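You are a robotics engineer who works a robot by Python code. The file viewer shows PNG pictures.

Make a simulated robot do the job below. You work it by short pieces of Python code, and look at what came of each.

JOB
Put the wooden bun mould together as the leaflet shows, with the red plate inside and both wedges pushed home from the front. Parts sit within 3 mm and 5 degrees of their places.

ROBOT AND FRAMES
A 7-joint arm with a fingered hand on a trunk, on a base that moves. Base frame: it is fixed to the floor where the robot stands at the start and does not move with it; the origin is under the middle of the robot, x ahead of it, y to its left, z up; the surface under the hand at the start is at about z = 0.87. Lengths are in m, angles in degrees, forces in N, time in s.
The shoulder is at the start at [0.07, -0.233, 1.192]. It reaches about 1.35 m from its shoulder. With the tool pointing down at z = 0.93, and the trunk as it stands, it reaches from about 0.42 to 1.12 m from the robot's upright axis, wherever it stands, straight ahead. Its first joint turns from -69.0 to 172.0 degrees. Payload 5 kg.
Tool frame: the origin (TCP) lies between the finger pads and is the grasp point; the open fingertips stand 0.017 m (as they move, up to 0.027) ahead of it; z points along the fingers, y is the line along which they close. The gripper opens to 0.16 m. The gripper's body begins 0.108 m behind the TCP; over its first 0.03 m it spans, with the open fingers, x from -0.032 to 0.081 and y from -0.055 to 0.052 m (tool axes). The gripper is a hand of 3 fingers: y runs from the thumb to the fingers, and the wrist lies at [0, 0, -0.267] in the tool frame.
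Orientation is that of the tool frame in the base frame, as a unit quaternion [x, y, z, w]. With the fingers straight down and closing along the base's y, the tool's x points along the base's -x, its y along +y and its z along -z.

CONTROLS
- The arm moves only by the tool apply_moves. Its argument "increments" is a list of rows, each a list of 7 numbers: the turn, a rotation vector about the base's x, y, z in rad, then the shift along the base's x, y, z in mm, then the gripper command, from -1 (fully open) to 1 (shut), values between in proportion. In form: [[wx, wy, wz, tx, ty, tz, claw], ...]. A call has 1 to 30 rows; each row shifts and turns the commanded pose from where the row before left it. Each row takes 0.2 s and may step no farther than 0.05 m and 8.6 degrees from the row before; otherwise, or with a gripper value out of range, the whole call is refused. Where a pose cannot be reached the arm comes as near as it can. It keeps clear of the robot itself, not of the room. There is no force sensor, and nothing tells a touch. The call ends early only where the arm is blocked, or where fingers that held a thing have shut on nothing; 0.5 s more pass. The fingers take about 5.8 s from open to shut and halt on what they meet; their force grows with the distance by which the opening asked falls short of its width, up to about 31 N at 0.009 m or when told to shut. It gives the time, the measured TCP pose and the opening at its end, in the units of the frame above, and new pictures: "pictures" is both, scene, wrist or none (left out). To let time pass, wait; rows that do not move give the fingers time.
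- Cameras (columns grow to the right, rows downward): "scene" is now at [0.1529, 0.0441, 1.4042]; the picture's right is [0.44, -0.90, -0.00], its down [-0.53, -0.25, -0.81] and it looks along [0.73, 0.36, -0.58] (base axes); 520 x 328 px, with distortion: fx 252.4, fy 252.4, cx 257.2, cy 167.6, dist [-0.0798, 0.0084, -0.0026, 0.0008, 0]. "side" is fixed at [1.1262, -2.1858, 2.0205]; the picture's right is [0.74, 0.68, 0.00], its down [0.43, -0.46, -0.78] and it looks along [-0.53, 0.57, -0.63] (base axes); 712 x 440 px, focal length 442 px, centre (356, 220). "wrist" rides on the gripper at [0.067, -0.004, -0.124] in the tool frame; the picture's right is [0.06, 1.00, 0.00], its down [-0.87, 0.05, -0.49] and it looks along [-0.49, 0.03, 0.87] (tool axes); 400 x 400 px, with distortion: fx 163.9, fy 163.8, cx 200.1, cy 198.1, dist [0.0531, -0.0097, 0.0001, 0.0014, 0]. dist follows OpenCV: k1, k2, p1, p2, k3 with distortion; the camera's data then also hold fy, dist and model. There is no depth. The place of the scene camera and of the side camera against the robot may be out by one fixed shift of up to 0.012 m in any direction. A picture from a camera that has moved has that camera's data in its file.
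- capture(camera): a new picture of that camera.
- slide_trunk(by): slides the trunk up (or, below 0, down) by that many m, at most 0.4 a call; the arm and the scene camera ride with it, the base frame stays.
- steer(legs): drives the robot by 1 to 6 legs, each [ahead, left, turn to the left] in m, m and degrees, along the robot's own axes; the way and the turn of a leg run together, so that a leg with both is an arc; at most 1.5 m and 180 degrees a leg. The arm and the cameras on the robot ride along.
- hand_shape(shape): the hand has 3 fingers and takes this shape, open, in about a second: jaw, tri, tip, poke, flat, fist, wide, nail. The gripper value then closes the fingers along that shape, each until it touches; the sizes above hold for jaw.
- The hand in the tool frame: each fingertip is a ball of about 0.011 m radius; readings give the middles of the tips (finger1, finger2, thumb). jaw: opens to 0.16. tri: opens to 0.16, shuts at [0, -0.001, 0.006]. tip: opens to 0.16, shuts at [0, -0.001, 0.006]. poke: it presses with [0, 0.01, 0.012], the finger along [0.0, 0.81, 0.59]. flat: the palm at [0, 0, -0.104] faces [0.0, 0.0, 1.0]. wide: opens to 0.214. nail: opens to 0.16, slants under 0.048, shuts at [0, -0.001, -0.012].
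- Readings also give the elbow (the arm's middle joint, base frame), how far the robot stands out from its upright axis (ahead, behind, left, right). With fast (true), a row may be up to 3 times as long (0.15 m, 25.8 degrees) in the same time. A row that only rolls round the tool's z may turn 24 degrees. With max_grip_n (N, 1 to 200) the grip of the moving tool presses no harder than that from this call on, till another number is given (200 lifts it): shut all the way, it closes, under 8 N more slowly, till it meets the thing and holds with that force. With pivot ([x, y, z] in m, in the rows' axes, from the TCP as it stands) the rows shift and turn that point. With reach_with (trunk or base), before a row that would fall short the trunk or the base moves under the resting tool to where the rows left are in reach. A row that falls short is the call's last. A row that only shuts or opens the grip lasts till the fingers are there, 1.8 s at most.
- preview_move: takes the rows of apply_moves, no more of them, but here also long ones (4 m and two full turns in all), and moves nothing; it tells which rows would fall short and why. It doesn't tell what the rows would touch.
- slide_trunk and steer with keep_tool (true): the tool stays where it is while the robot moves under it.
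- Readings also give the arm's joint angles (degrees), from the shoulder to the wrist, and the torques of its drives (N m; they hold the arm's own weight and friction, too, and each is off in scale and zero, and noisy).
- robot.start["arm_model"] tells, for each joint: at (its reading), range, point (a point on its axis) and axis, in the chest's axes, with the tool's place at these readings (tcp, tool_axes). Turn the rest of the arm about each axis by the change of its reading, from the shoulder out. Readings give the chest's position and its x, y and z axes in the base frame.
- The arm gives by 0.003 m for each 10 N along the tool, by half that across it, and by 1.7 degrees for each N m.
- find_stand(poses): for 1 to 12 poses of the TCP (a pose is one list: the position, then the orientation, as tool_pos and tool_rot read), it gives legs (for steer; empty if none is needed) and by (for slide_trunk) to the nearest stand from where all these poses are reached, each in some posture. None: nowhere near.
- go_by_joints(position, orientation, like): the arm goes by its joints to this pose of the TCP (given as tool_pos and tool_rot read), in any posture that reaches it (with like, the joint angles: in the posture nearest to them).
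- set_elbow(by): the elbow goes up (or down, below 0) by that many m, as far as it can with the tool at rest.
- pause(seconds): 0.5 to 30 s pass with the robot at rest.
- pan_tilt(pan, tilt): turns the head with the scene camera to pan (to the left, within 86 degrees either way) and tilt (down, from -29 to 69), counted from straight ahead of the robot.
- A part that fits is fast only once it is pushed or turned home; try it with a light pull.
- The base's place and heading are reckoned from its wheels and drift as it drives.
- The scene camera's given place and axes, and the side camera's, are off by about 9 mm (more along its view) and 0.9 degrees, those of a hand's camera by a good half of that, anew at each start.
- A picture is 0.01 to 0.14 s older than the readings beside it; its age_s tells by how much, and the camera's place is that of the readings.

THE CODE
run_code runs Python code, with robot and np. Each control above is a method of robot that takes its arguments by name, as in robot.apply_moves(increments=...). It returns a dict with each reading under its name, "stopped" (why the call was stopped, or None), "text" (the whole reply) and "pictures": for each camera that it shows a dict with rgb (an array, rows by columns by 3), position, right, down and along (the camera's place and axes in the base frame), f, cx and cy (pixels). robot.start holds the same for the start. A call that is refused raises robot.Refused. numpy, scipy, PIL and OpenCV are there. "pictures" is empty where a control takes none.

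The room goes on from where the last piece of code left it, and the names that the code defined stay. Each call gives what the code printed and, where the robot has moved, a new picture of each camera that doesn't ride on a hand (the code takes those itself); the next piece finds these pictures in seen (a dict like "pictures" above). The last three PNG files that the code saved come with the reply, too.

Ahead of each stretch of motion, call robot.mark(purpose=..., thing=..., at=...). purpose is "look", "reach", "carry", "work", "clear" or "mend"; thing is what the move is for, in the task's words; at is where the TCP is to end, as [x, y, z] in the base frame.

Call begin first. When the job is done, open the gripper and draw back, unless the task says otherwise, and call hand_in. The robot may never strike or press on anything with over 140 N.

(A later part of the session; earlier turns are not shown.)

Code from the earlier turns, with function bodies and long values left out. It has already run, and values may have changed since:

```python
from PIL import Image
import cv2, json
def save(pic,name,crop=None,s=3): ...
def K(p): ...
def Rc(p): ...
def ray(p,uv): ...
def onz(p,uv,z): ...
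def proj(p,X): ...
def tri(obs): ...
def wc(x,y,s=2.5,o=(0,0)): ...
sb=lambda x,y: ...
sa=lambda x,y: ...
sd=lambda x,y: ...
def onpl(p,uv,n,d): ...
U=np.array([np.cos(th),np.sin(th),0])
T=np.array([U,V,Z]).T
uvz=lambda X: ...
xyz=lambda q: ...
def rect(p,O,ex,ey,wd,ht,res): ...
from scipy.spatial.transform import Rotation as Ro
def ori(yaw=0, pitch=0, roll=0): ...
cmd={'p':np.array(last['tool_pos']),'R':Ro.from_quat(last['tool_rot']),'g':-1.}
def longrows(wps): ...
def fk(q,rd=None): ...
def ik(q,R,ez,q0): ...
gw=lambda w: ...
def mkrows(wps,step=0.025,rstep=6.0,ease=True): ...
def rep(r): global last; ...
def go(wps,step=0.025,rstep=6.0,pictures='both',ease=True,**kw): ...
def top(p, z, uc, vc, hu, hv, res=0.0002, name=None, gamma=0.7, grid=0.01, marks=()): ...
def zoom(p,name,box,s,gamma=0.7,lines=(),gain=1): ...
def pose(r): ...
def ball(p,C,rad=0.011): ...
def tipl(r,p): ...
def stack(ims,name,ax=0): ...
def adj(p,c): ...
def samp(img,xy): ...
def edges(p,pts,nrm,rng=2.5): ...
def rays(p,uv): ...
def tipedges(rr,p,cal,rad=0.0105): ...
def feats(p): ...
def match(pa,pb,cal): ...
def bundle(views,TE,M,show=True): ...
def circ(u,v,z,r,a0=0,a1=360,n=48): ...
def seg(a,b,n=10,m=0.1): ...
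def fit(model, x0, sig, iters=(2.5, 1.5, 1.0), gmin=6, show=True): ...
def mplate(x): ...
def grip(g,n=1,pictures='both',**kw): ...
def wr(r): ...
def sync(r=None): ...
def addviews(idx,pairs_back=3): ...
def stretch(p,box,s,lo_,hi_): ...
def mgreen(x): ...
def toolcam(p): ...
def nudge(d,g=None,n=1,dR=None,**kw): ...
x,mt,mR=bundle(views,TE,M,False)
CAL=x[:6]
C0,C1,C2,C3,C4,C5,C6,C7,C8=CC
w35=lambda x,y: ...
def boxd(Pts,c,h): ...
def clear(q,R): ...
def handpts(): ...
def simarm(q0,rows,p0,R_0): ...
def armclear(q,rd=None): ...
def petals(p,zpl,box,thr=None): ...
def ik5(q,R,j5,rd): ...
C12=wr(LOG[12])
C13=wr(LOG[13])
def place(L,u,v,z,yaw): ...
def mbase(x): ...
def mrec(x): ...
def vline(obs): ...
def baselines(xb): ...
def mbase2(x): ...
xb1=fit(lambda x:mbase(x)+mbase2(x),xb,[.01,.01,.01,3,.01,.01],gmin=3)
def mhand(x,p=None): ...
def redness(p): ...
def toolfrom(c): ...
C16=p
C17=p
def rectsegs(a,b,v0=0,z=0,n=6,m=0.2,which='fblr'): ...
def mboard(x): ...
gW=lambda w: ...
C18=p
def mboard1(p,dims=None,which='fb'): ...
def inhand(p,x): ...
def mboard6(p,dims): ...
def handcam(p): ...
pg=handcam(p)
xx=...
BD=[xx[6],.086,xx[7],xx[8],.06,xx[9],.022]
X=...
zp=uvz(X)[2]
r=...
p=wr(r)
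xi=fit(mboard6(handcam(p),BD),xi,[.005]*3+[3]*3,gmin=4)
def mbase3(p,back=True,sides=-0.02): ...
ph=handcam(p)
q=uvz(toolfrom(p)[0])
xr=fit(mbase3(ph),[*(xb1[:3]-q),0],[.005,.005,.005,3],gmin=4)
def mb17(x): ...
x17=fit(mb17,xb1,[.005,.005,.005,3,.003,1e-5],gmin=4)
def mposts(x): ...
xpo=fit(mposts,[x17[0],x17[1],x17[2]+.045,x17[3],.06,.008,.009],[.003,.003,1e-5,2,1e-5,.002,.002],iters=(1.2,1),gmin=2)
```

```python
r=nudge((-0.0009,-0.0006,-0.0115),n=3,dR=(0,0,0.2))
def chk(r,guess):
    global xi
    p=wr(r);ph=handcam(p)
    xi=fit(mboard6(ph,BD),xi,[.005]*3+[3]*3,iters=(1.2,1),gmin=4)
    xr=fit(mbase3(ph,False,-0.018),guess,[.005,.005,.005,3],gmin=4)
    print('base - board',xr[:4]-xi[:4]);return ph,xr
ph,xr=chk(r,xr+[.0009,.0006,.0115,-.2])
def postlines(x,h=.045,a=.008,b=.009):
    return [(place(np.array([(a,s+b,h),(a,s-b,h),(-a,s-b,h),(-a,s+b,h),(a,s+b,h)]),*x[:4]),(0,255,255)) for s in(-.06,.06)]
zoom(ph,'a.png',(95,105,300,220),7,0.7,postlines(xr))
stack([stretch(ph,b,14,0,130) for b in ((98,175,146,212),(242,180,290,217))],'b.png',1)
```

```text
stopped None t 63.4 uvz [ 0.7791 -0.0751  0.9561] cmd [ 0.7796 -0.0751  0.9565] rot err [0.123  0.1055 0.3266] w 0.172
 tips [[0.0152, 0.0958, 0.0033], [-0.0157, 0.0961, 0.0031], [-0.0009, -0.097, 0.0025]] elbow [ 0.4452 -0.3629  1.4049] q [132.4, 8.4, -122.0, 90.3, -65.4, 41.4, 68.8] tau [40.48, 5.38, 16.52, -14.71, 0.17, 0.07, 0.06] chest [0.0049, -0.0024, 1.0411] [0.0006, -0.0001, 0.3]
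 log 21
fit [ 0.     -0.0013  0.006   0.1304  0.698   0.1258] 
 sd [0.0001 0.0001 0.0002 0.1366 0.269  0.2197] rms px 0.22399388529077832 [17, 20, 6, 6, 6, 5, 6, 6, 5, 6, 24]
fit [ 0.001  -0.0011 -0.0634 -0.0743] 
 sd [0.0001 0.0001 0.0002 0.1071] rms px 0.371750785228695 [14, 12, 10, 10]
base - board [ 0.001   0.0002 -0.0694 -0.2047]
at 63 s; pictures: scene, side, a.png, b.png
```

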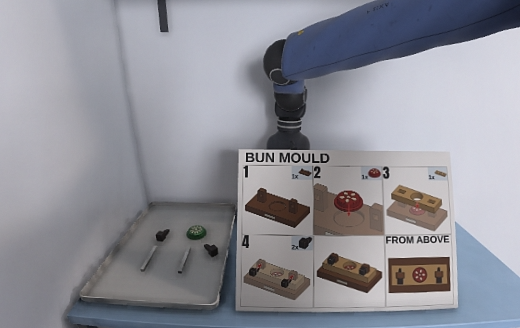

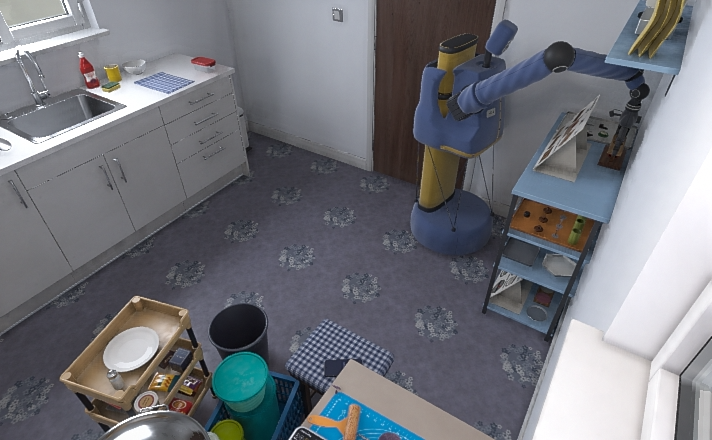

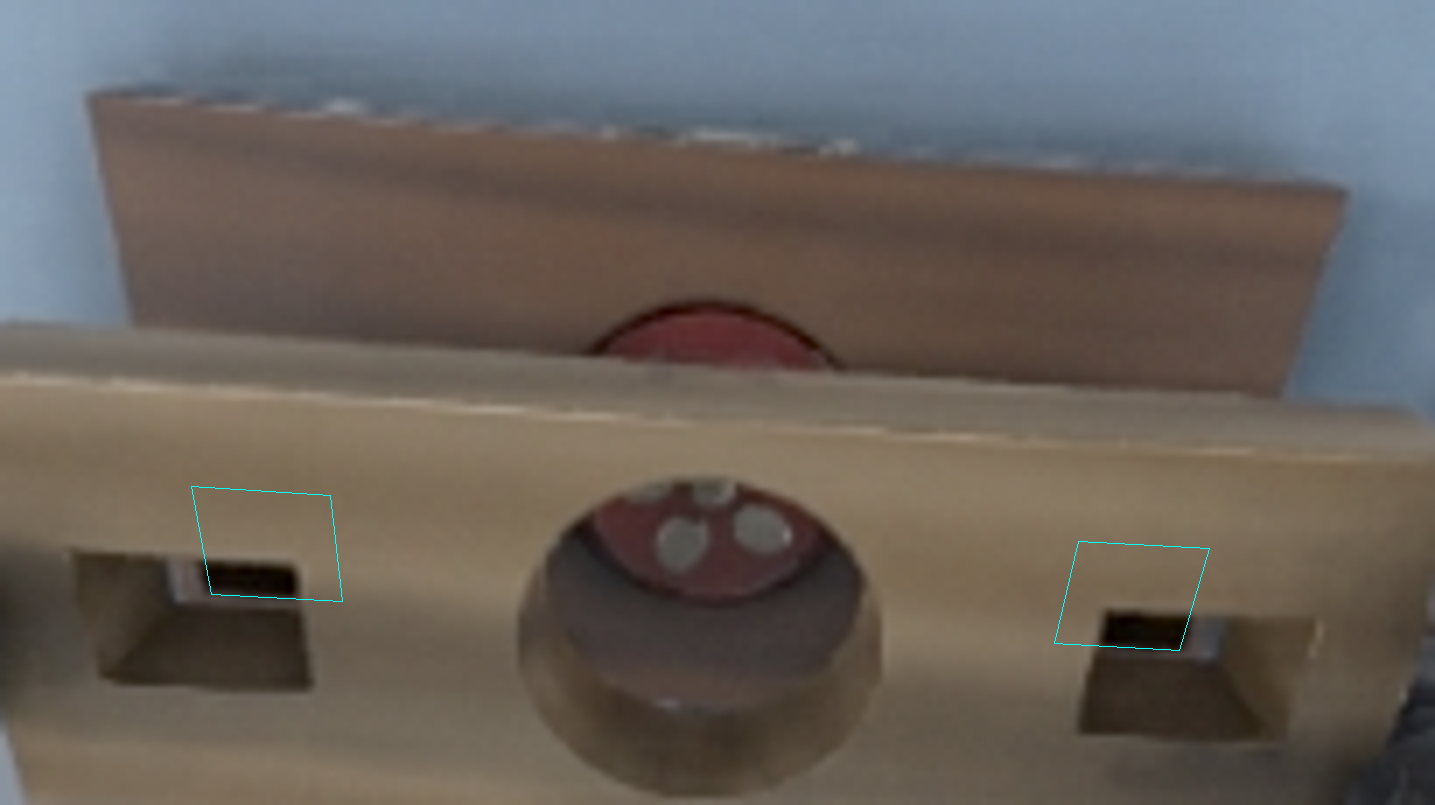

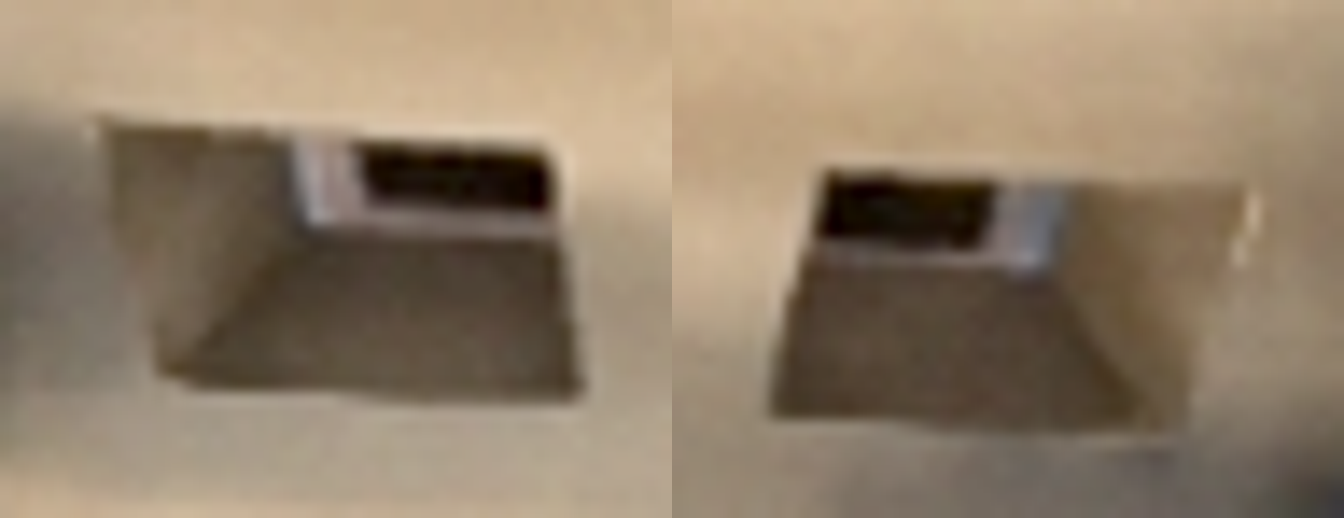

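```python
d=xyz((0.0005,0,0))*1000
rows=[[0,0,0,float(d[0]),float(d[1]),-0.7,1],[0,0,0,0,0,-1.3,1],[0,0,0,0,0,-2,1],[0,0,0,0,0,-2,1]]
r=robot.apply_moves(increments=rows,pictures='both');cmd['p']=cmd['p']+xyz((0.0005,0,-0.006));rep(r)
ph,xr=chk(r,xr+[-.0005,0,.006,0])
zoom(ph,'a.png',(95,105,300,220),7,0.7,postlines(xr))
```

```text
stopped None t 64.6 uvz [ 0.7802 -0.0756  0.9497] cmd [ 0.7801 -0.0751  0.9505] rot err [0.1318 0.2197 0.3266] w 0.1719
 tips [[0.0152, 0.0958, 0.0033], [-0.0157, 0.0961, 0.0031], [-0.0009, -0.097, 0.0025]] elbow [ 0.4474 -0.3607  1.4014] q [131.9, 8.4, -122.0, 90.5, -65.2, 40.9, 69.0] tau [41.58, 4.23, 17.6, -15.01, -0.17, -0.08, -0.27] chest [0.0049, -0.0023, 1.0411] [0.0006, -0.0001, 0.3]
 log 22
fit [-0.     -0.0013  0.0061  0.0977  0.8876  0.0275] 
 sd [0.0001 0.0001 0.0002 0.1323 0.2636 0.2052] rms px 0.22797925204397354 [17, 20, 6, 6, 6, 6, 6, 6, 6, 6, 24]
fit [ 0.0003 -0.0013 -0.0573  0.0042] 
 sd [0.0001 0.0001 0.0002 0.1045] rms px 0.34781498839613656 [14, 12, 10, 10]
base - board [ 0.0003  0.     -0.0635 -0.0935]
at 65 s; pictures: scene, side, a.png
```

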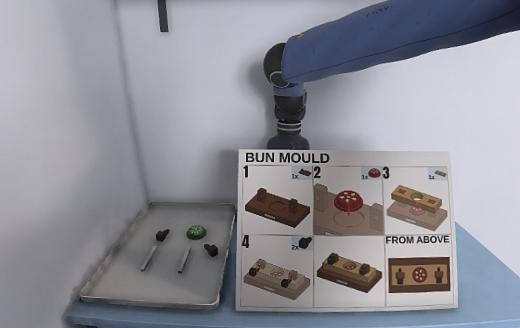

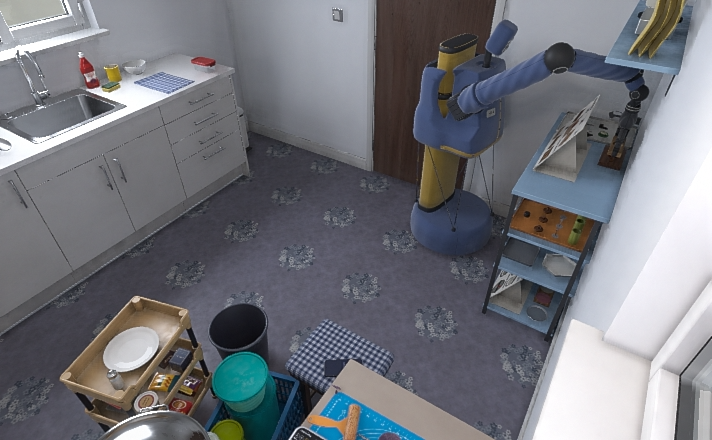

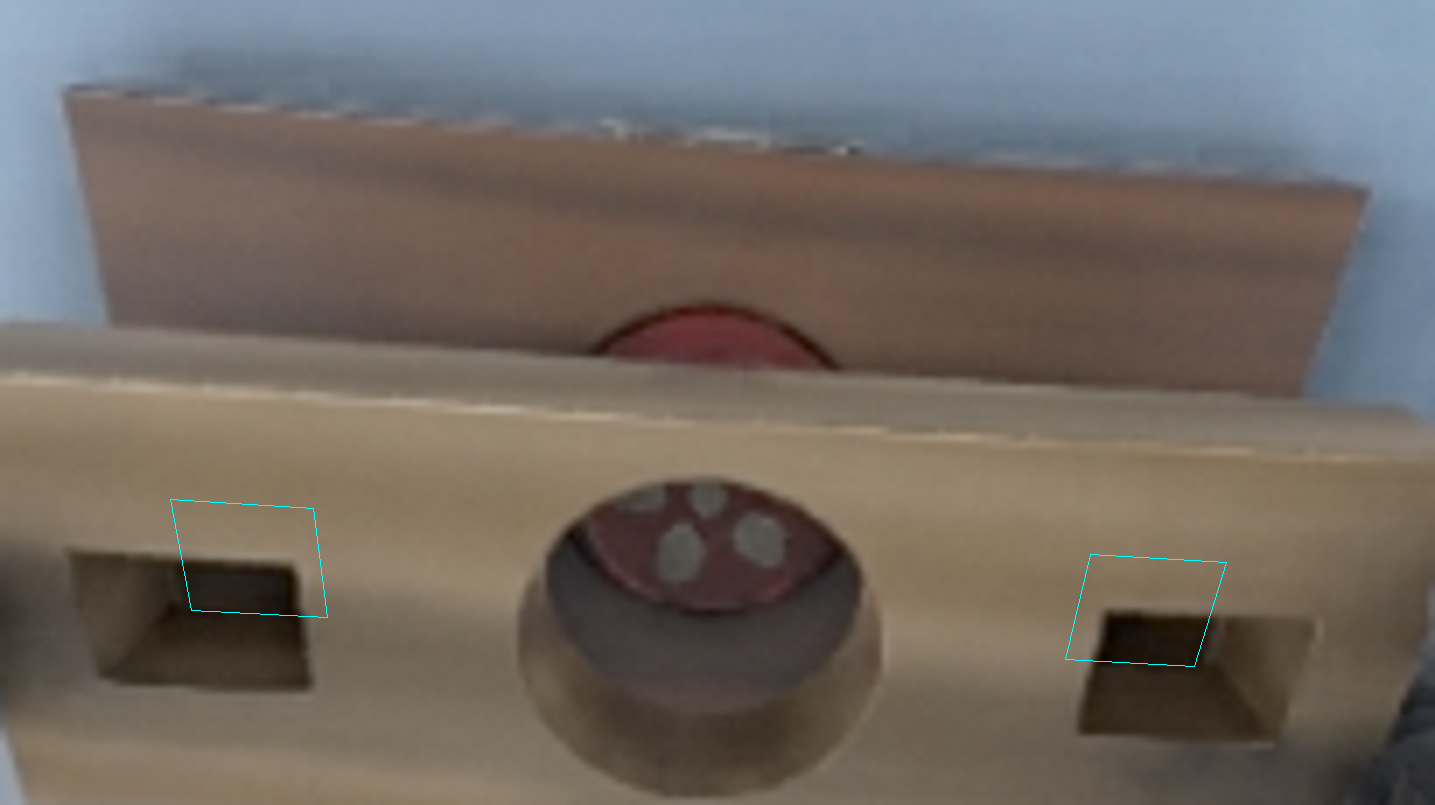

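```python
q=uvz(cmd['p'])
r=go([((q[0],q[1],q[2]-0.036),cmd['R'],1)],step=0.005)
ph,xr=chk(r,xr+[0,0,.036,0])
zoom(ph,'a.png',(65,105,330,240),5,0.7,postlines(xr))
```

```text
stopped None t 66.9 uvz [ 0.7794 -0.0739  0.9145] cmd [ 0.7801 -0.0751  0.9145] rot err [0.1318 0.2197 0.3266] w 0.1715
 tips [[0.0152, 0.0958, 0.0033], [-0.0157, 0.0961, 0.0031], [-0.0006, -0.097, 0.0005]] elbow [ 0.4612 -0.365   1.3849] q [129.8, 8.7, -122.4, 92.0, -63.4, 38.2, 70.8] tau [42.96, 4.26, 16.12, -13.47, 0.03, 0.03, -0.17] chest [0.005, -0.0023, 1.0413] [0.0006, -0.0001, 0.3]
 log 23
fit [ 0.0003 -0.0016  0.0056 -0.1874  0.2013 -0.5992] 
 sd [0.0001 0.0001 0.0002 0.1648 0.335  0.2863] rms px 0.2908124802598496 [18, 15, 6, 0, 6, 1, 6, 2, 1, 6, 24]
fit [ 0.0006 -0.0018 -0.022   0.1212] 
 sd [0.0001 0.0001 0.0001 0.0828] rms px 0.34277115180746165 [14, 12, 9, 10]
base - board [ 0.0003 -0.0003 -0.0276  0.3086]
at 67 s; pictures: scene, side, a.png
```

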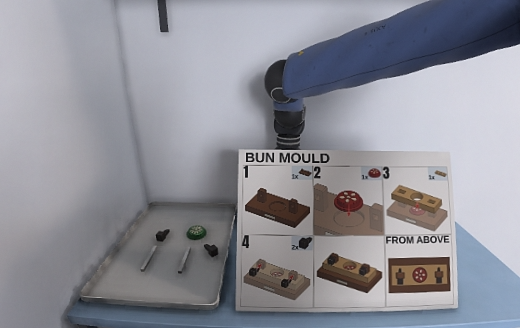

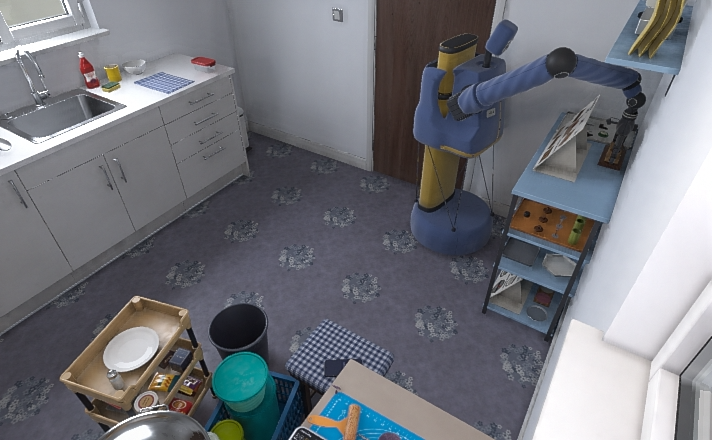

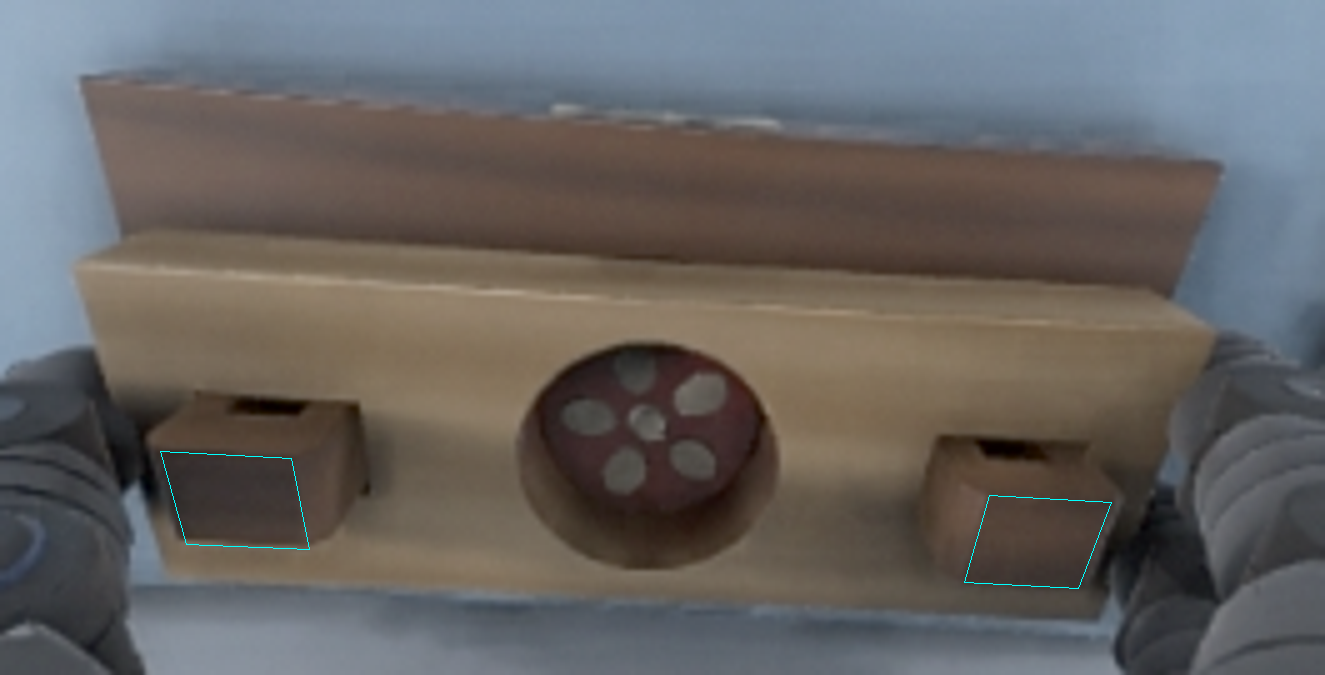

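```python
r=nudge((0,0,-0.0075),n=3)
p=wr(r);ph=handcam(p)
def mboard7(p):
    a,b,sa_,sb_,sp,rh,h=BD
    def m(x):
        o=[seg((-a,-.08,0),(-a,.08,0),24,0),seg((a,-.04,0),(a,.04,0),16,0),circ(0,0,0,rh,n=24),seg((-a,b,0),(-.016,b,0),6,.2),seg((-a,-b,0),(-.016,-b,0),6,.2)]
        return [(p,place(L,*x[:4])) for L in o]
    return m
xj=fit(mboard7(ph),xi[:4],[.005]*3+[3],gmin=4)
xr=fit(mbase3(ph,False,-0.025),xr+[0,0,.006,0],[.005,.005,.005,3],gmin=4);print(xr-xj)
print('ref',fit(mboard7(pg),xi[:4],[.005]*3+[3],gmin=4,show=False))
zoom(ph,'a.png',(65,105,330,240),5,0.7,postlines(xr))
stack([stretch(ph,b,12,0,130) for b in ((85,175,145,225),(243,180,303,230))],'b.png',1)
```

```text
stopped None t 67.7 uvz [ 0.7803 -0.0748  0.9093] cmd [ 0.7801 -0.0751  0.907 ] rot err [ 0.1143 -0.0088  0.2125] w 0.1715
 tips [[0.0152, 0.0958, 0.0033], [-0.0157, 0.0961, 0.0031], [-0.0005, -0.0986, 0.0007]] elbow [ 0.4617 -0.3687  1.3808] q [129.3, 8.7, -122.3, 92.1, -63.3, 37.6, 71.0] tau [39.77, 4.17, 14.85, -13.07, 1.03, -0.1, -0.03] chest [0.0043, -0.0025, 1.0414] [0.0006, -0.0001, 0.3]
 log 24
fit [ 0.0002 -0.0018  0.006   0.1338] 
 sd [0.0001 0.0001 0.0001 0.0838] rms px 0.19739459455479294 [23, 16, 24, 5, 6]
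fit [-0.0001 -0.002  -0.0162 -0.1736] 
 sd [0.0001 0.0001 0.0001 0.0727] rms px 0.2616085326429849 [13, 10, 10, 10]
[-0.0002 -0.0002 -0.0222 -0.3074]
ref [ 0.0004 -0.0014  0.0056 -0.052 ]
at 68 s; pictures: scene, side, a.png, b.png
```

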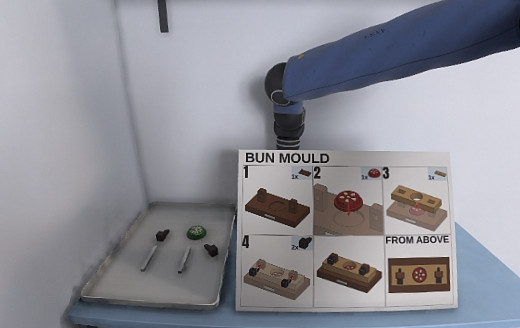

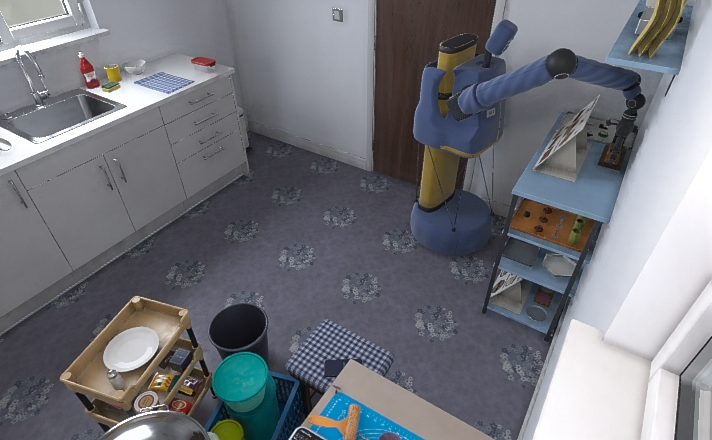

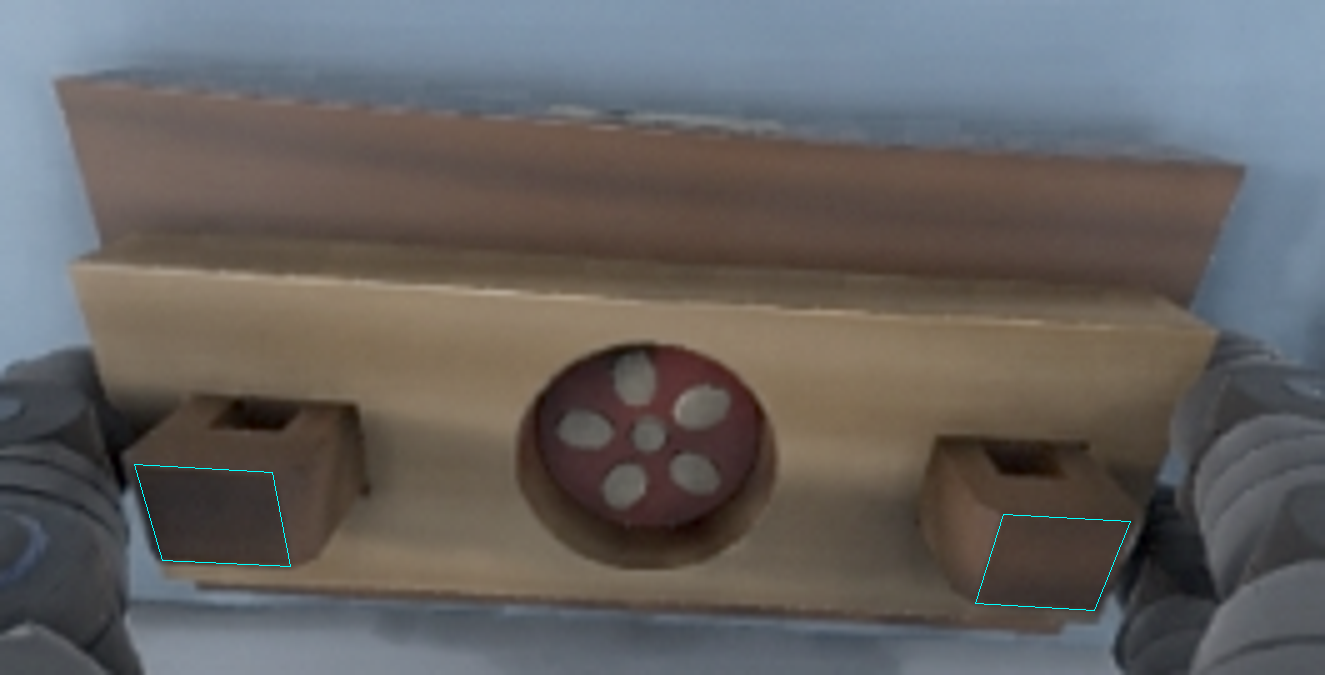

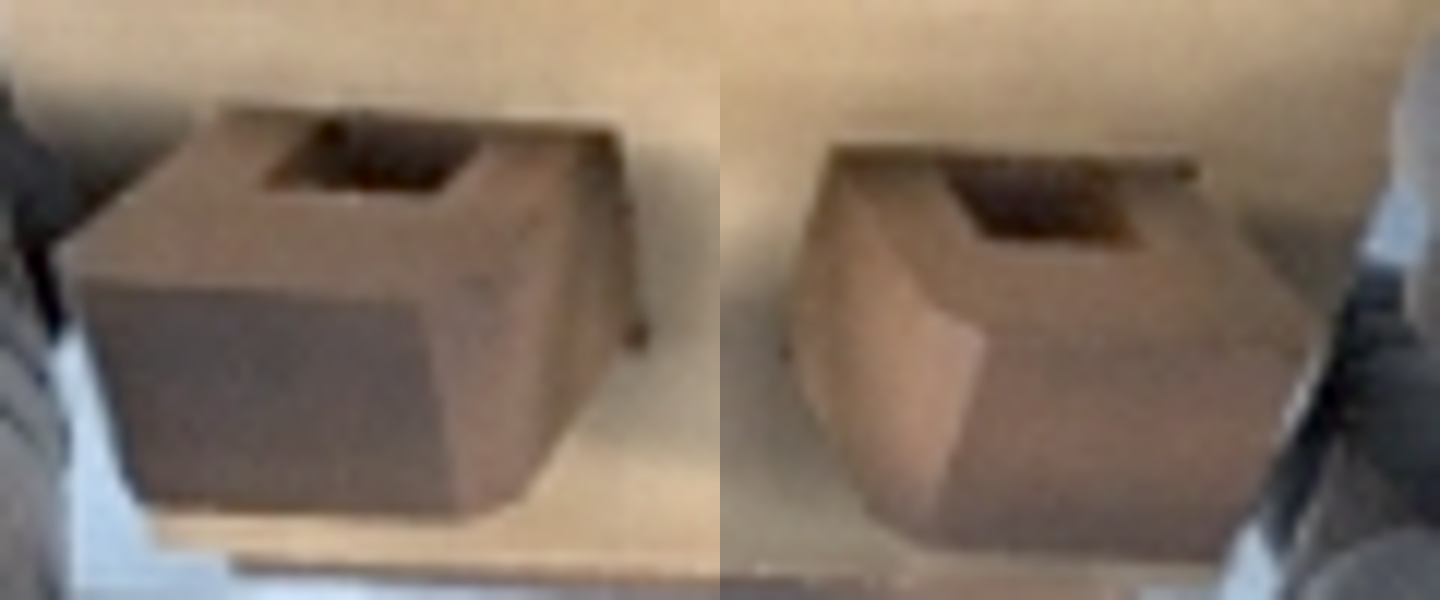

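```python
PH=ph;XR=xr.copy()
for o,uv in [((85,175),(267,186)),((85,175),(441,193)),((243,180),(982-720,240)),((243,180),(1146-720,247))]:
    print('hole top corner',uvz(onpl(PH,wc(*uv,12,o),U,XR[0]-.008))-XR[:3])
def wedgeL(x):
    hl,hw,hh,tw,th_,tl,t1,ew,eh=x
    # origin: middle of the head's underside; tongue along +u
    E={}
    for s,n in((1,'l'),(-1,'r')):
        E['top'+n]=((-hl,s*hw,hh),(hl,s*hw,hh));E['bot'+n]=((-hl,s*hw,0),(hl,s*hw,0))
        E['vb'+n]=((-hl,s*hw,0),(-hl,s*hw,hh));E['vf'+n]=((hl,s*hw,0),(hl,s*hw,hh))
        E['tt'+n]=((hl,s*tw,th_),(t1,s*tw,th_));E['tb'+n]=((hl,s*tw,0),(t1,s*tw,0))
        E['et'+n]=((t1,s*tw,th_),(tl,s*ew,eh));E['eb'+n]=((t1,s*tw,0),(tl,s*ew,0));E['ev'+n]=((tl,s*ew,0),(tl,s*ew,eh))
    E['topb']=((-hl,hw,hh),(-hl,-hw,hh));E['topf']=((hl,hw,hh),(hl,-hw,hh));E['botb']=((-hl,hw,0),(-hl,-hw,0))
    E['endt']=((tl,ew,eh),(tl,-ew,eh));E['endb']=((tl,ew,0),(tl,-ew,0))
    return E
def hulls(d):
    hl,hw,hh,tw,th_,tl,t1,ew,eh=d
    return [np.array([(a*hl,b*hw,c*hh) for a in(-1,1) for b in(-1,1) for c in(0,1)]),np.array([(a,b*w_,c*h) for a,w_,h in((hl,tw,th_),(t1,tw,th_),(tl,ew,eh)) for b in(-1,1) for c in(0,1)])]
def pl6(L,x):
    e=list(x[3:6])+[0]*(6-len(x[:6]));return Ro.from_euler('ZYX',e,degrees=True).apply(L)+np.array(x[:3])
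def silh(p,x,d,mask=None):
    H=[cv2.convexHull(proj(p,pl6(h,x)@T.T).astype(np.float32)) for h in hulls(d)];out=[]
    for k,(a,b) in wedgeL(d).items():
        t=np.linspace(.15,.85,8);q=proj(p,pl6(np.outer(1-t,a)+np.outer(t,b),x)@T.T)
        if np.linalg.norm(q[0]-q[-1])<2: continue
        m=np.array([max(cv2.pointPolygonTest(h,tuple(map(float,w_)),True) for h in H)<0.25 and (mask is None or mask(w_)) for w_ in q])
        if m.sum()>=2: out.append((k,t[m]))
    return out
def fitw(ps,x,d,free=False,sig=None,masks=None,rngs=(3,2,1.2,1),show=True,gmin=8):
    n=len(x);y=np.r_[x,d];y0=y.copy()
    sg=np.r_[sig if sig is not None else [.005,.005,.002,8],np.full(9,.002 if free else 1e-6)]
    for i,rng in enumerate(rngs):
        S=[(p,silh(p,y[:n],y[n:],masks[j] if masks else None)) for j,p in enumerate(ps)]
        def m(y):
            E=wedgeL(y[n:]);return [(p,pl6(np.outer(1-t,E[k][0])+np.outer(t,E[k][1]),y[:n])) for p,s in S for k,t in s]
        y=fit(m,y,sg,iters=(rng,),gmin=gmin,show=show and i==len(rngs)-1)
    return y[:n],y[n:]
def wlines(x,d,c=(255,255,0)): return [(pl6(np.array(e),x),c) for e in wedgeL(d).values()]
WD=[.009,.009,.018,.0045,.009,.039,.028,.003,.006]
ps=[C2,C3,C5,C7,C12,C17]
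xw,WD=fitw(ps,[0.6275,0.104,0.873,40],WD,True)
def around(p,x,h=28,s=8,lines=(),g=0.6):
    c=proj(p,xyz(pl6(np.array([[.014,0,.008]]),x)[0]))[0].astype(int);return zoom(p,None,(c[0]-h,c[1]-h,c[0]+h,c[1]+h),s,g,lines)
ims=[np.array(around(p,xw,32,7,wlines(xw,WD))) for p in ps]
Image.fromarray(np.concatenate([np.concatenate(ims[:3],1),np.concatenate(ims[3:],1)])).save('a.png')
```

```text
hole top corner [-0.008  -0.0649  0.0327]
hole top corner [-0.008  -0.0547  0.0323]
hole top corner [-0.008   0.0543  0.0337]
hole top corner [-0.008   0.0649  0.0334]
fit [ 0.6259  0.1027  0.873  43.399   0.0082  0.0084  0.0195  0.0052  0.0096  0.0366  0.0245  0.0037  0.0063] 
 sd [0.0001 0.0001 0.0001 0.169  0.0001 0.0001 0.0003 0.0001 0.0003 0.0002 0.0007 0.0002 0.0003] rms px 0.3042454646654081 [8, 8, 8, 8, 8, 6, 8, 6, 8, 8, 8, 8, 8, 8, 8, 8, 5, 8, 8, 8, 8, 8, 8, 8, 8, 8, 8, 6, 8, 7, 8, 8, 8, 8, 8, 8, 8, 8, 6, 8, 7, 8, 8, 3, 2, 5, 5, 5, 7, 0, 8, 8, 0, 3, 8, 8, 2, 7, 8, 8, 2, 8, 8, 8, 5, 3, 8]
at 68 s; pictures: a.png
```

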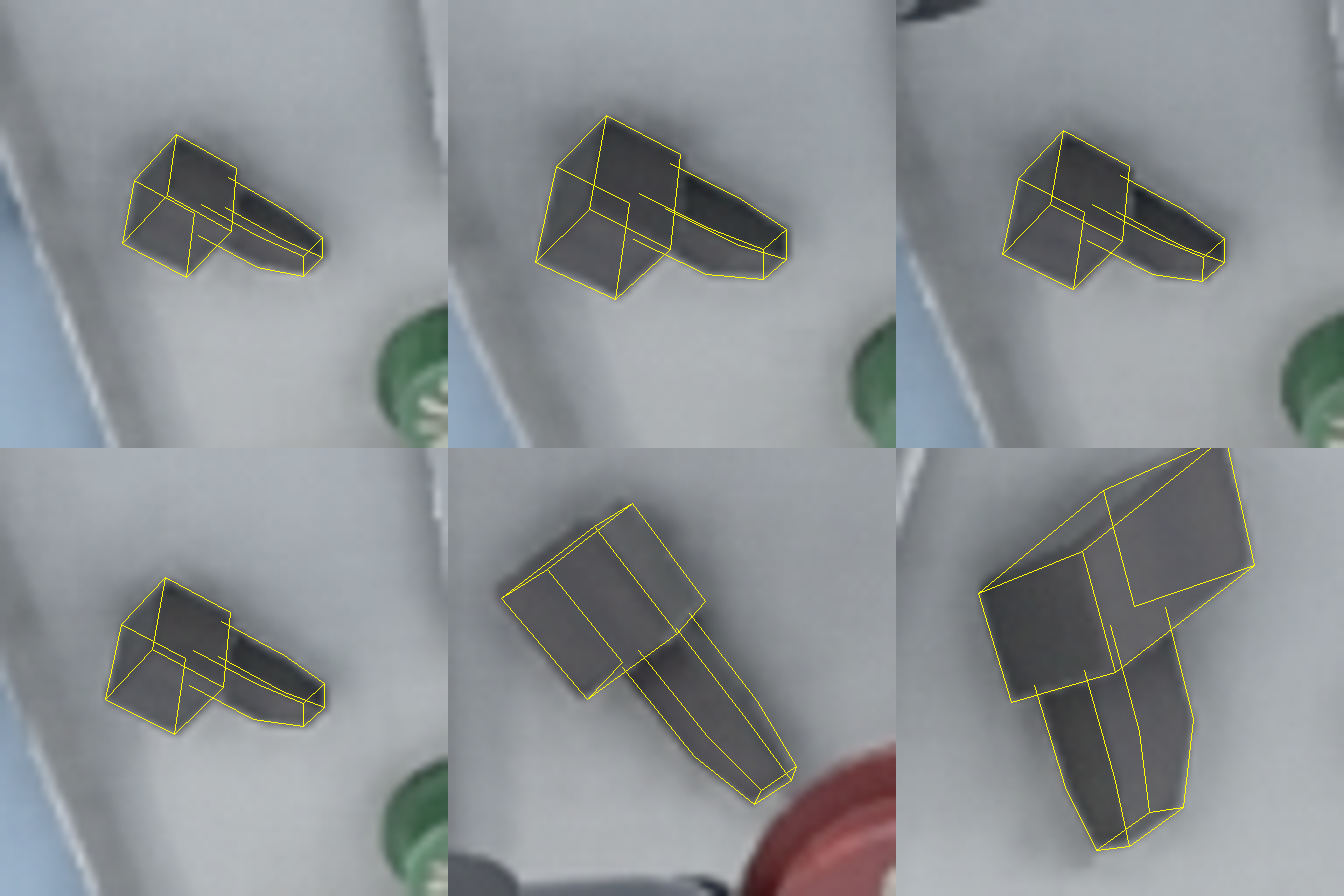

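```python
XWR=xw.copy()
print(uvz(onz(C0,wc(765,395),0.885)),uvz(onz(C0,wc(751,421),0.877)),uvz(onz(C18,wc(838,17,3.5,(0,100)),0.877)))
robot.mark(purpose="clear",thing="upper board of the bun mould",at=[float(a) for a in xyz((0.779,-0.075,0.955))])
r=nudge((0,0,0.0015),g=gW(.186),n=3,pictures='none')
r=go([((0.779,-0.075,0.955),ori(0.4),gW(.186))],step=0.015)
p=wr(r);C25=p
xj=fit(mboard7(p),[.7803,-.0763,.915,.5],[.005]*3+[3],gmin=4)
xr=fit(mbase3(p,False,-0.025),[.7803,-.0763,.893,.5],[.005,.005,.005,3],gmin=4);print(xr-xj)
robot.mark(purpose="reach",thing="first wedge",at=[float(a) for a in xyz((0.668,0.243,0.894))])
r=go([((0.772,-0.02,0.975),ori(0),gW(.034)),((0.735,0.14,0.97),ori(-3),gW(.034)),((0.675,0.235,0.95),ori(-6),gW(.034)),((0.668,0.243,0.935),ori(-6),gW(.034))],step=0.016,max_grip_n=10)
p=wr(r)
zoom(p,'a.png',(70,100,330,280),5,0.7,tipl(r,p))
top(p,0.883,0.675,0.243,0.05,0.05,0.0001,'b.png')
```

```text
[0.6721 0.2472 0.885 ] [0.7029 0.2435 0.877 ] [0.7098 0.2407 0.877 ]
stopped None t 69.4 uvz [ 0.7794 -0.0734  0.9088] cmd [ 0.7801 -0.0751  0.9085] rot err [ 0.1143 -0.0088  0.2125] w 0.1861
 tips [[0.0144, 0.1033, -0.0019], [-0.0153, 0.1041, -0.002], [-0.0004, -0.1052, -0.0031]] elbow [ 0.4617 -0.3687  1.3808] q [129.3, 8.7, -122.3, 92.3, -63.2, 37.6, 71.0] tau [42.33, 3.68, 15.09, -12.98, -0.2, -0.1, 0.0] chest [0.0048, -0.0023, 1.0412] [0.0006, -0.0001, 0.3]
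stopped None t 71.0 uvz [ 0.7779 -0.0748  0.9539] cmd [ 0.779 -0.075  0.955] rot err [0.1233 0.1053 0.07  ] w 0.1861
 tips [[0.0144, 0.1033, -0.0019], [-0.0153, 0.1041, -0.002], [-0.0004, -0.1052, -0.0031]] elbow [ 0.4415 -0.3622  1.4037] q [132.4, 8.4, -122.1, 90.5, -65.0, 41.4, 69.6] tau [42.05, 3.25, 14.91, -14.63, -0.09, 0.09, -0.16] chest [0.0063, -0.002, 1.0409] [0.0006, -0.0001, 0.3]
 log 25
fit [ 0.7801 -0.0763  0.9151  0.8744] 
 sd [0.0001 0.0001 0.0002 0.1061] rms px 0.22223153104074878 [24, 16, 24, 6, 6]
fit [ 0.7803 -0.0762  0.8928  1.1258] 
 sd [0.0001 0.0001 0.0002 0.0893] rms px 0.237781468372819 [14, 11, 10, 10]
[ 0.0002  0.0001 -0.0223  0.2514]
stopped None t 77.0 uvz [0.6676 0.2432 0.9336] cmd [0.668 0.243 0.935] rot err [ 0.1136 -0.0154  0.4985] w 0.0345
 tips [[0.0159, 0.0266, 0.005], [-0.0146, 0.028, 0.0052], [0.0, -0.0294, 0.0062]] elbow [ 0.4792 -0.149   1.3763] q [129.3, -13.0, -106.0, 84.8, -67.5, 40.0, 96.6] tau [35.04, 13.33, 15.84, -12.92, 0.07, -0.06, -0.18] chest [0.0047, 0.0003, 1.0407] [0.0006, -0.0001, 0.3]
 log 26
at 77 s; pictures: scene, side, a.png, b.png
```

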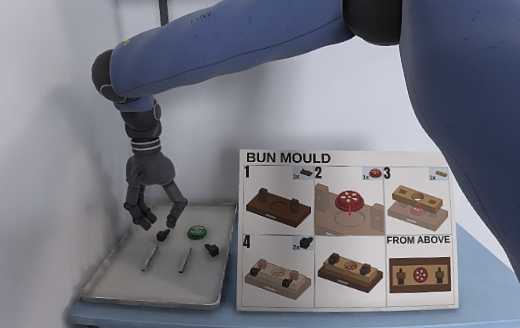

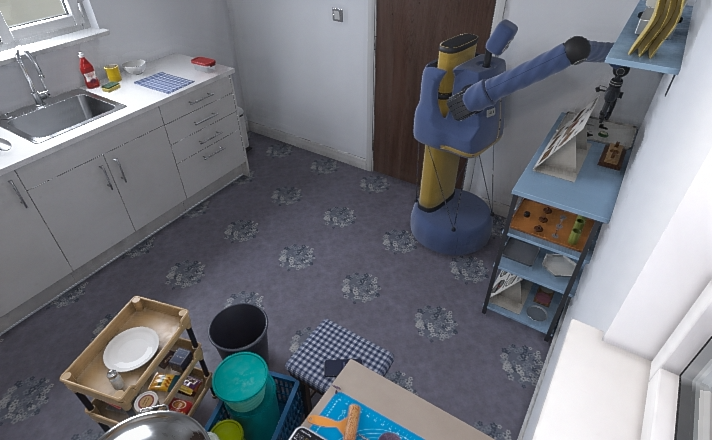

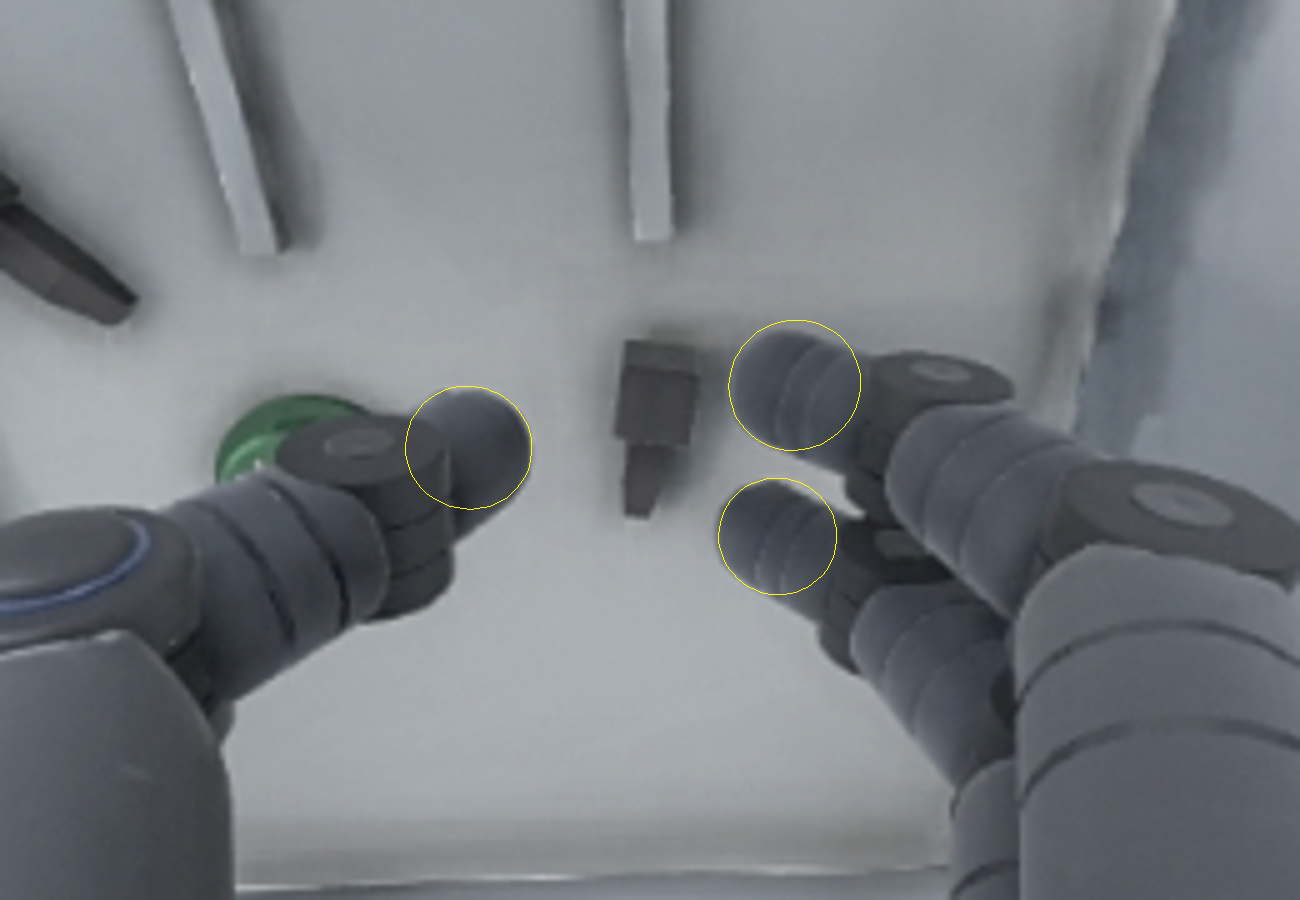

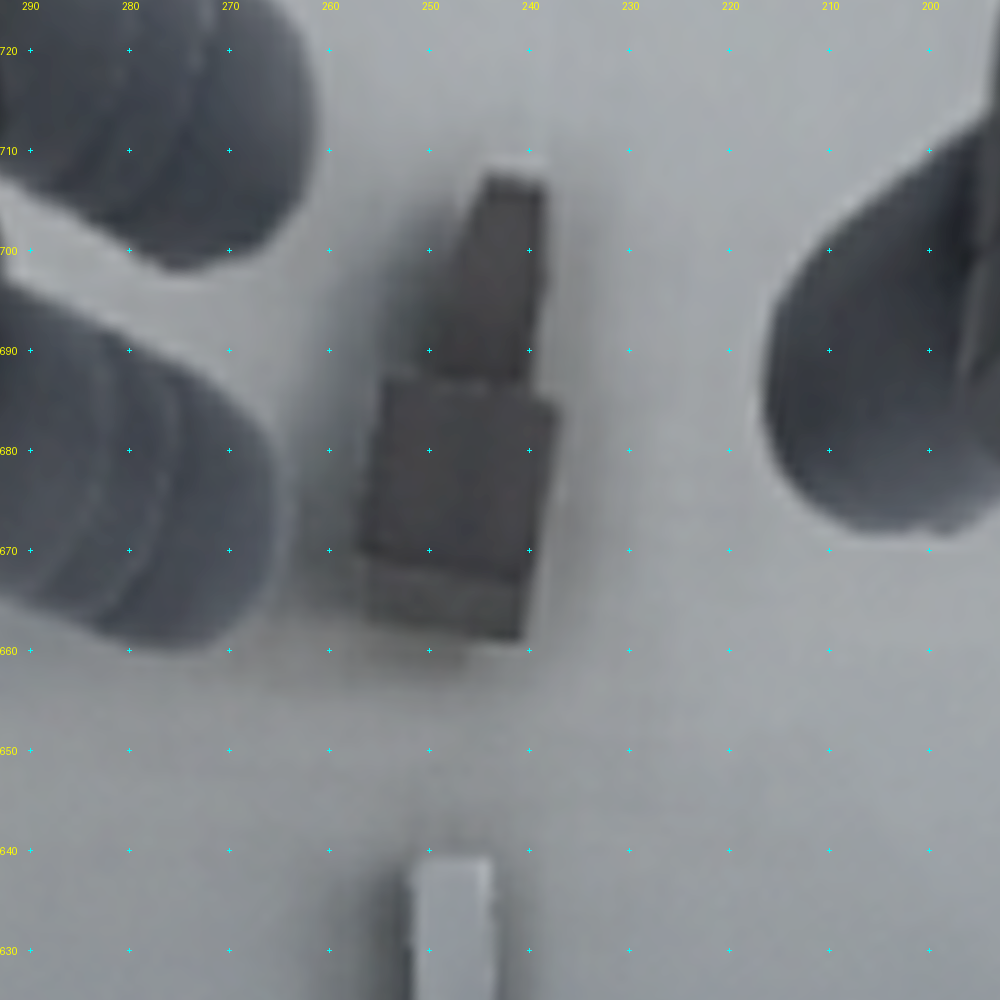

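```python
C26=p
xw,WD2=fitw([p],[0.673,0.2475,0.873,-8],WD,True,sig=[.005,.005,.0003,8])
WD=np.array([.0082,.0082,.0197,.005,.0097,.0366,.0245,.0032,.0063])
xw,_=fitw([p],xw,WD)
r=go([((xw[0],xw[1]-.0005,0.915),ori(xw[3]-.3),gW(.028)),((xw[0],xw[1]-.0007,0.8945),ori(xw[3]-.3),gW(.028))],step=0.009)
p=wr(r);ph=handcam(p)
xh,_=fitw([ph],[0,0.0007,-0.0215,0],WD)
zoom(ph,'a.png',(140,140,260,240),10,0.6,wlines(xh,WD))
```

```text
fit [ 0.6722  0.2472  0.873  -9.1686  0.0073  0.0083  0.0236  0.0056  0.0232  0.0387  0.0148  0.0031  0.0049] 
 sd [0.0013 0.0002 0.0003 0.3641 0.0013 0.0001 0.0015 0.0002 0.0025 0.0014 0.0019 0.0003 0.0018] rms px 0.19957837738896067 [8, 8, 8, 7, 8, 8, 8, 8, 5, 8, 8, 8]
fit [ 0.6723  0.2471  0.8751 -8.9052  0.0082  0.0082  0.0197  0.005   0.0097  0.0366  0.0245  0.0032  0.0063] 
 sd [0.0004 0.0001 0.0008 0.2484 0.     0.     0.     0.     0.     0.     0.     0.     0.    ] rms px 0.20671408421538887 [8, 8, 0, 8, 8, 8, 8, 8, 6, 3, 8, 2, 3, 8, 8]
stopped None t 78.9 uvz [0.6719 0.2472 0.8952] cmd [0.6723 0.2464 0.8945] rot err [0.0185 0.1131 0.3782] w 0.029
 tips [[0.0154, 0.0246, 0.0055], [-0.0163, 0.0255, 0.0059], [-0.0003, -0.026, 0.005]] elbow [ 0.4934 -0.147   1.3509] q [126.4, -13.7, -106.9, 85.1, -66.5, 37.3, 100.7] tau [36.19, 12.11, 15.74, -12.71, -0.07, -0.01, -0.12] chest [0.0042, 0.0003, 1.0423] [0.0006, -0.0001, 0.3]
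 log 27
fit [-0.0054  0.0008 -0.0128 -1.004   0.0082  0.0082  0.0197  0.005   0.0097  0.0366  0.0245  0.0032  0.0063] 
 sd [0.0005 0.0001 0.0007 0.2391 0.     0.     0.     0.     0.     0.     0.     0.     0.    ] rms px 0.3236545117927028 [3, 6, 2, 8, 8, 6, 2, 5, 1, 8, 2, 0, 4, 8]
at 79 s; pictures: scene, side, a.png
```

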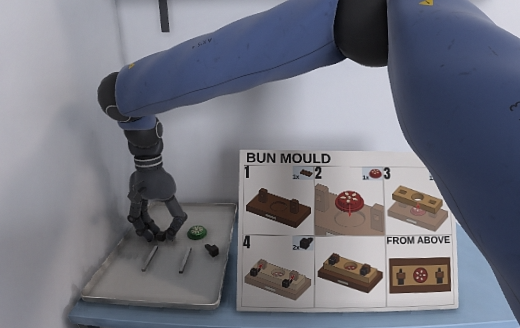

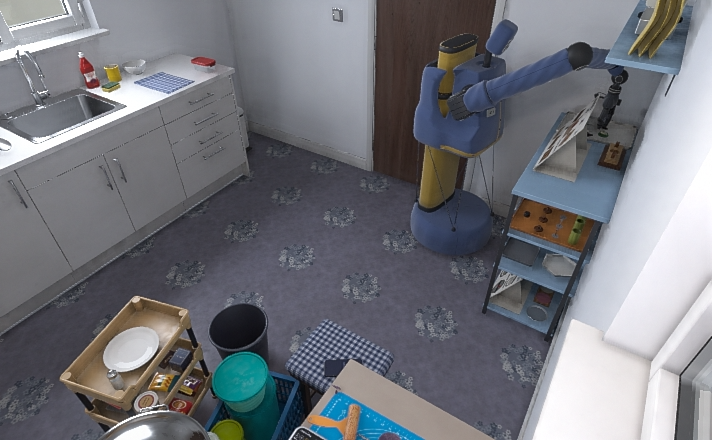

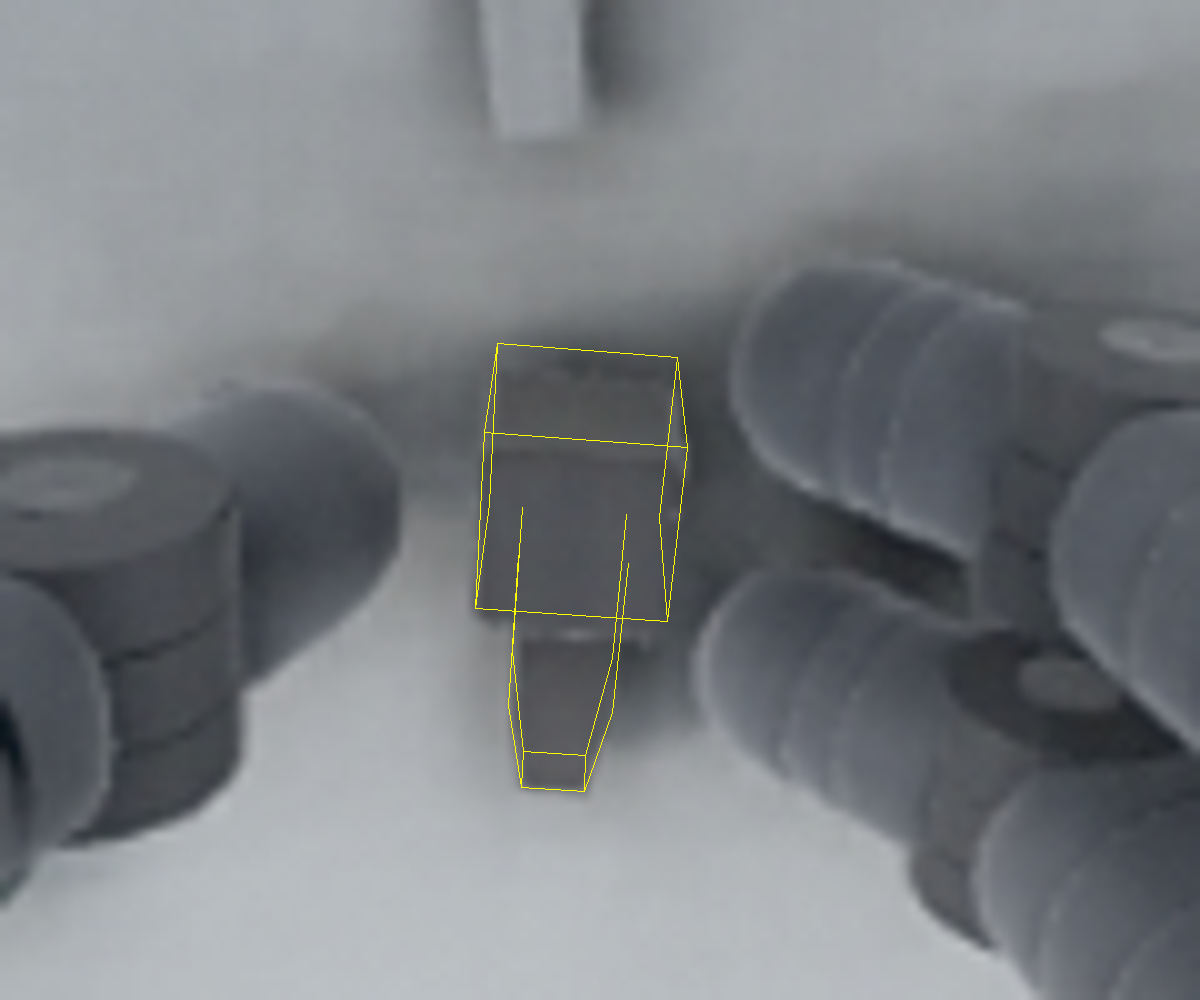

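```python
w10=lambda x,y: wc(x,y,10,(140,140))
print(uvz(onz(ph,w10(585,452),-0.0018)),uvz(onz(ph,w10(572,628),-0.0018)),uvz(onz(ph,w10(553,792),-0.0152)))
stack([zoom(ph,None,(175,165,220,228),14,0.6,wlines([0.0012,0.0008,-0.0215,-1],WD),1.3),stretch(ph,(175,165,220,228),14,15,90)],'a.png',1)
```

```text
[-0.0085  0.0011 -0.0018] [ 0.0093  0.0009 -0.0018] [ 0.0379  0.0003 -0.0152]
at 79 s; pictures: a.png
```

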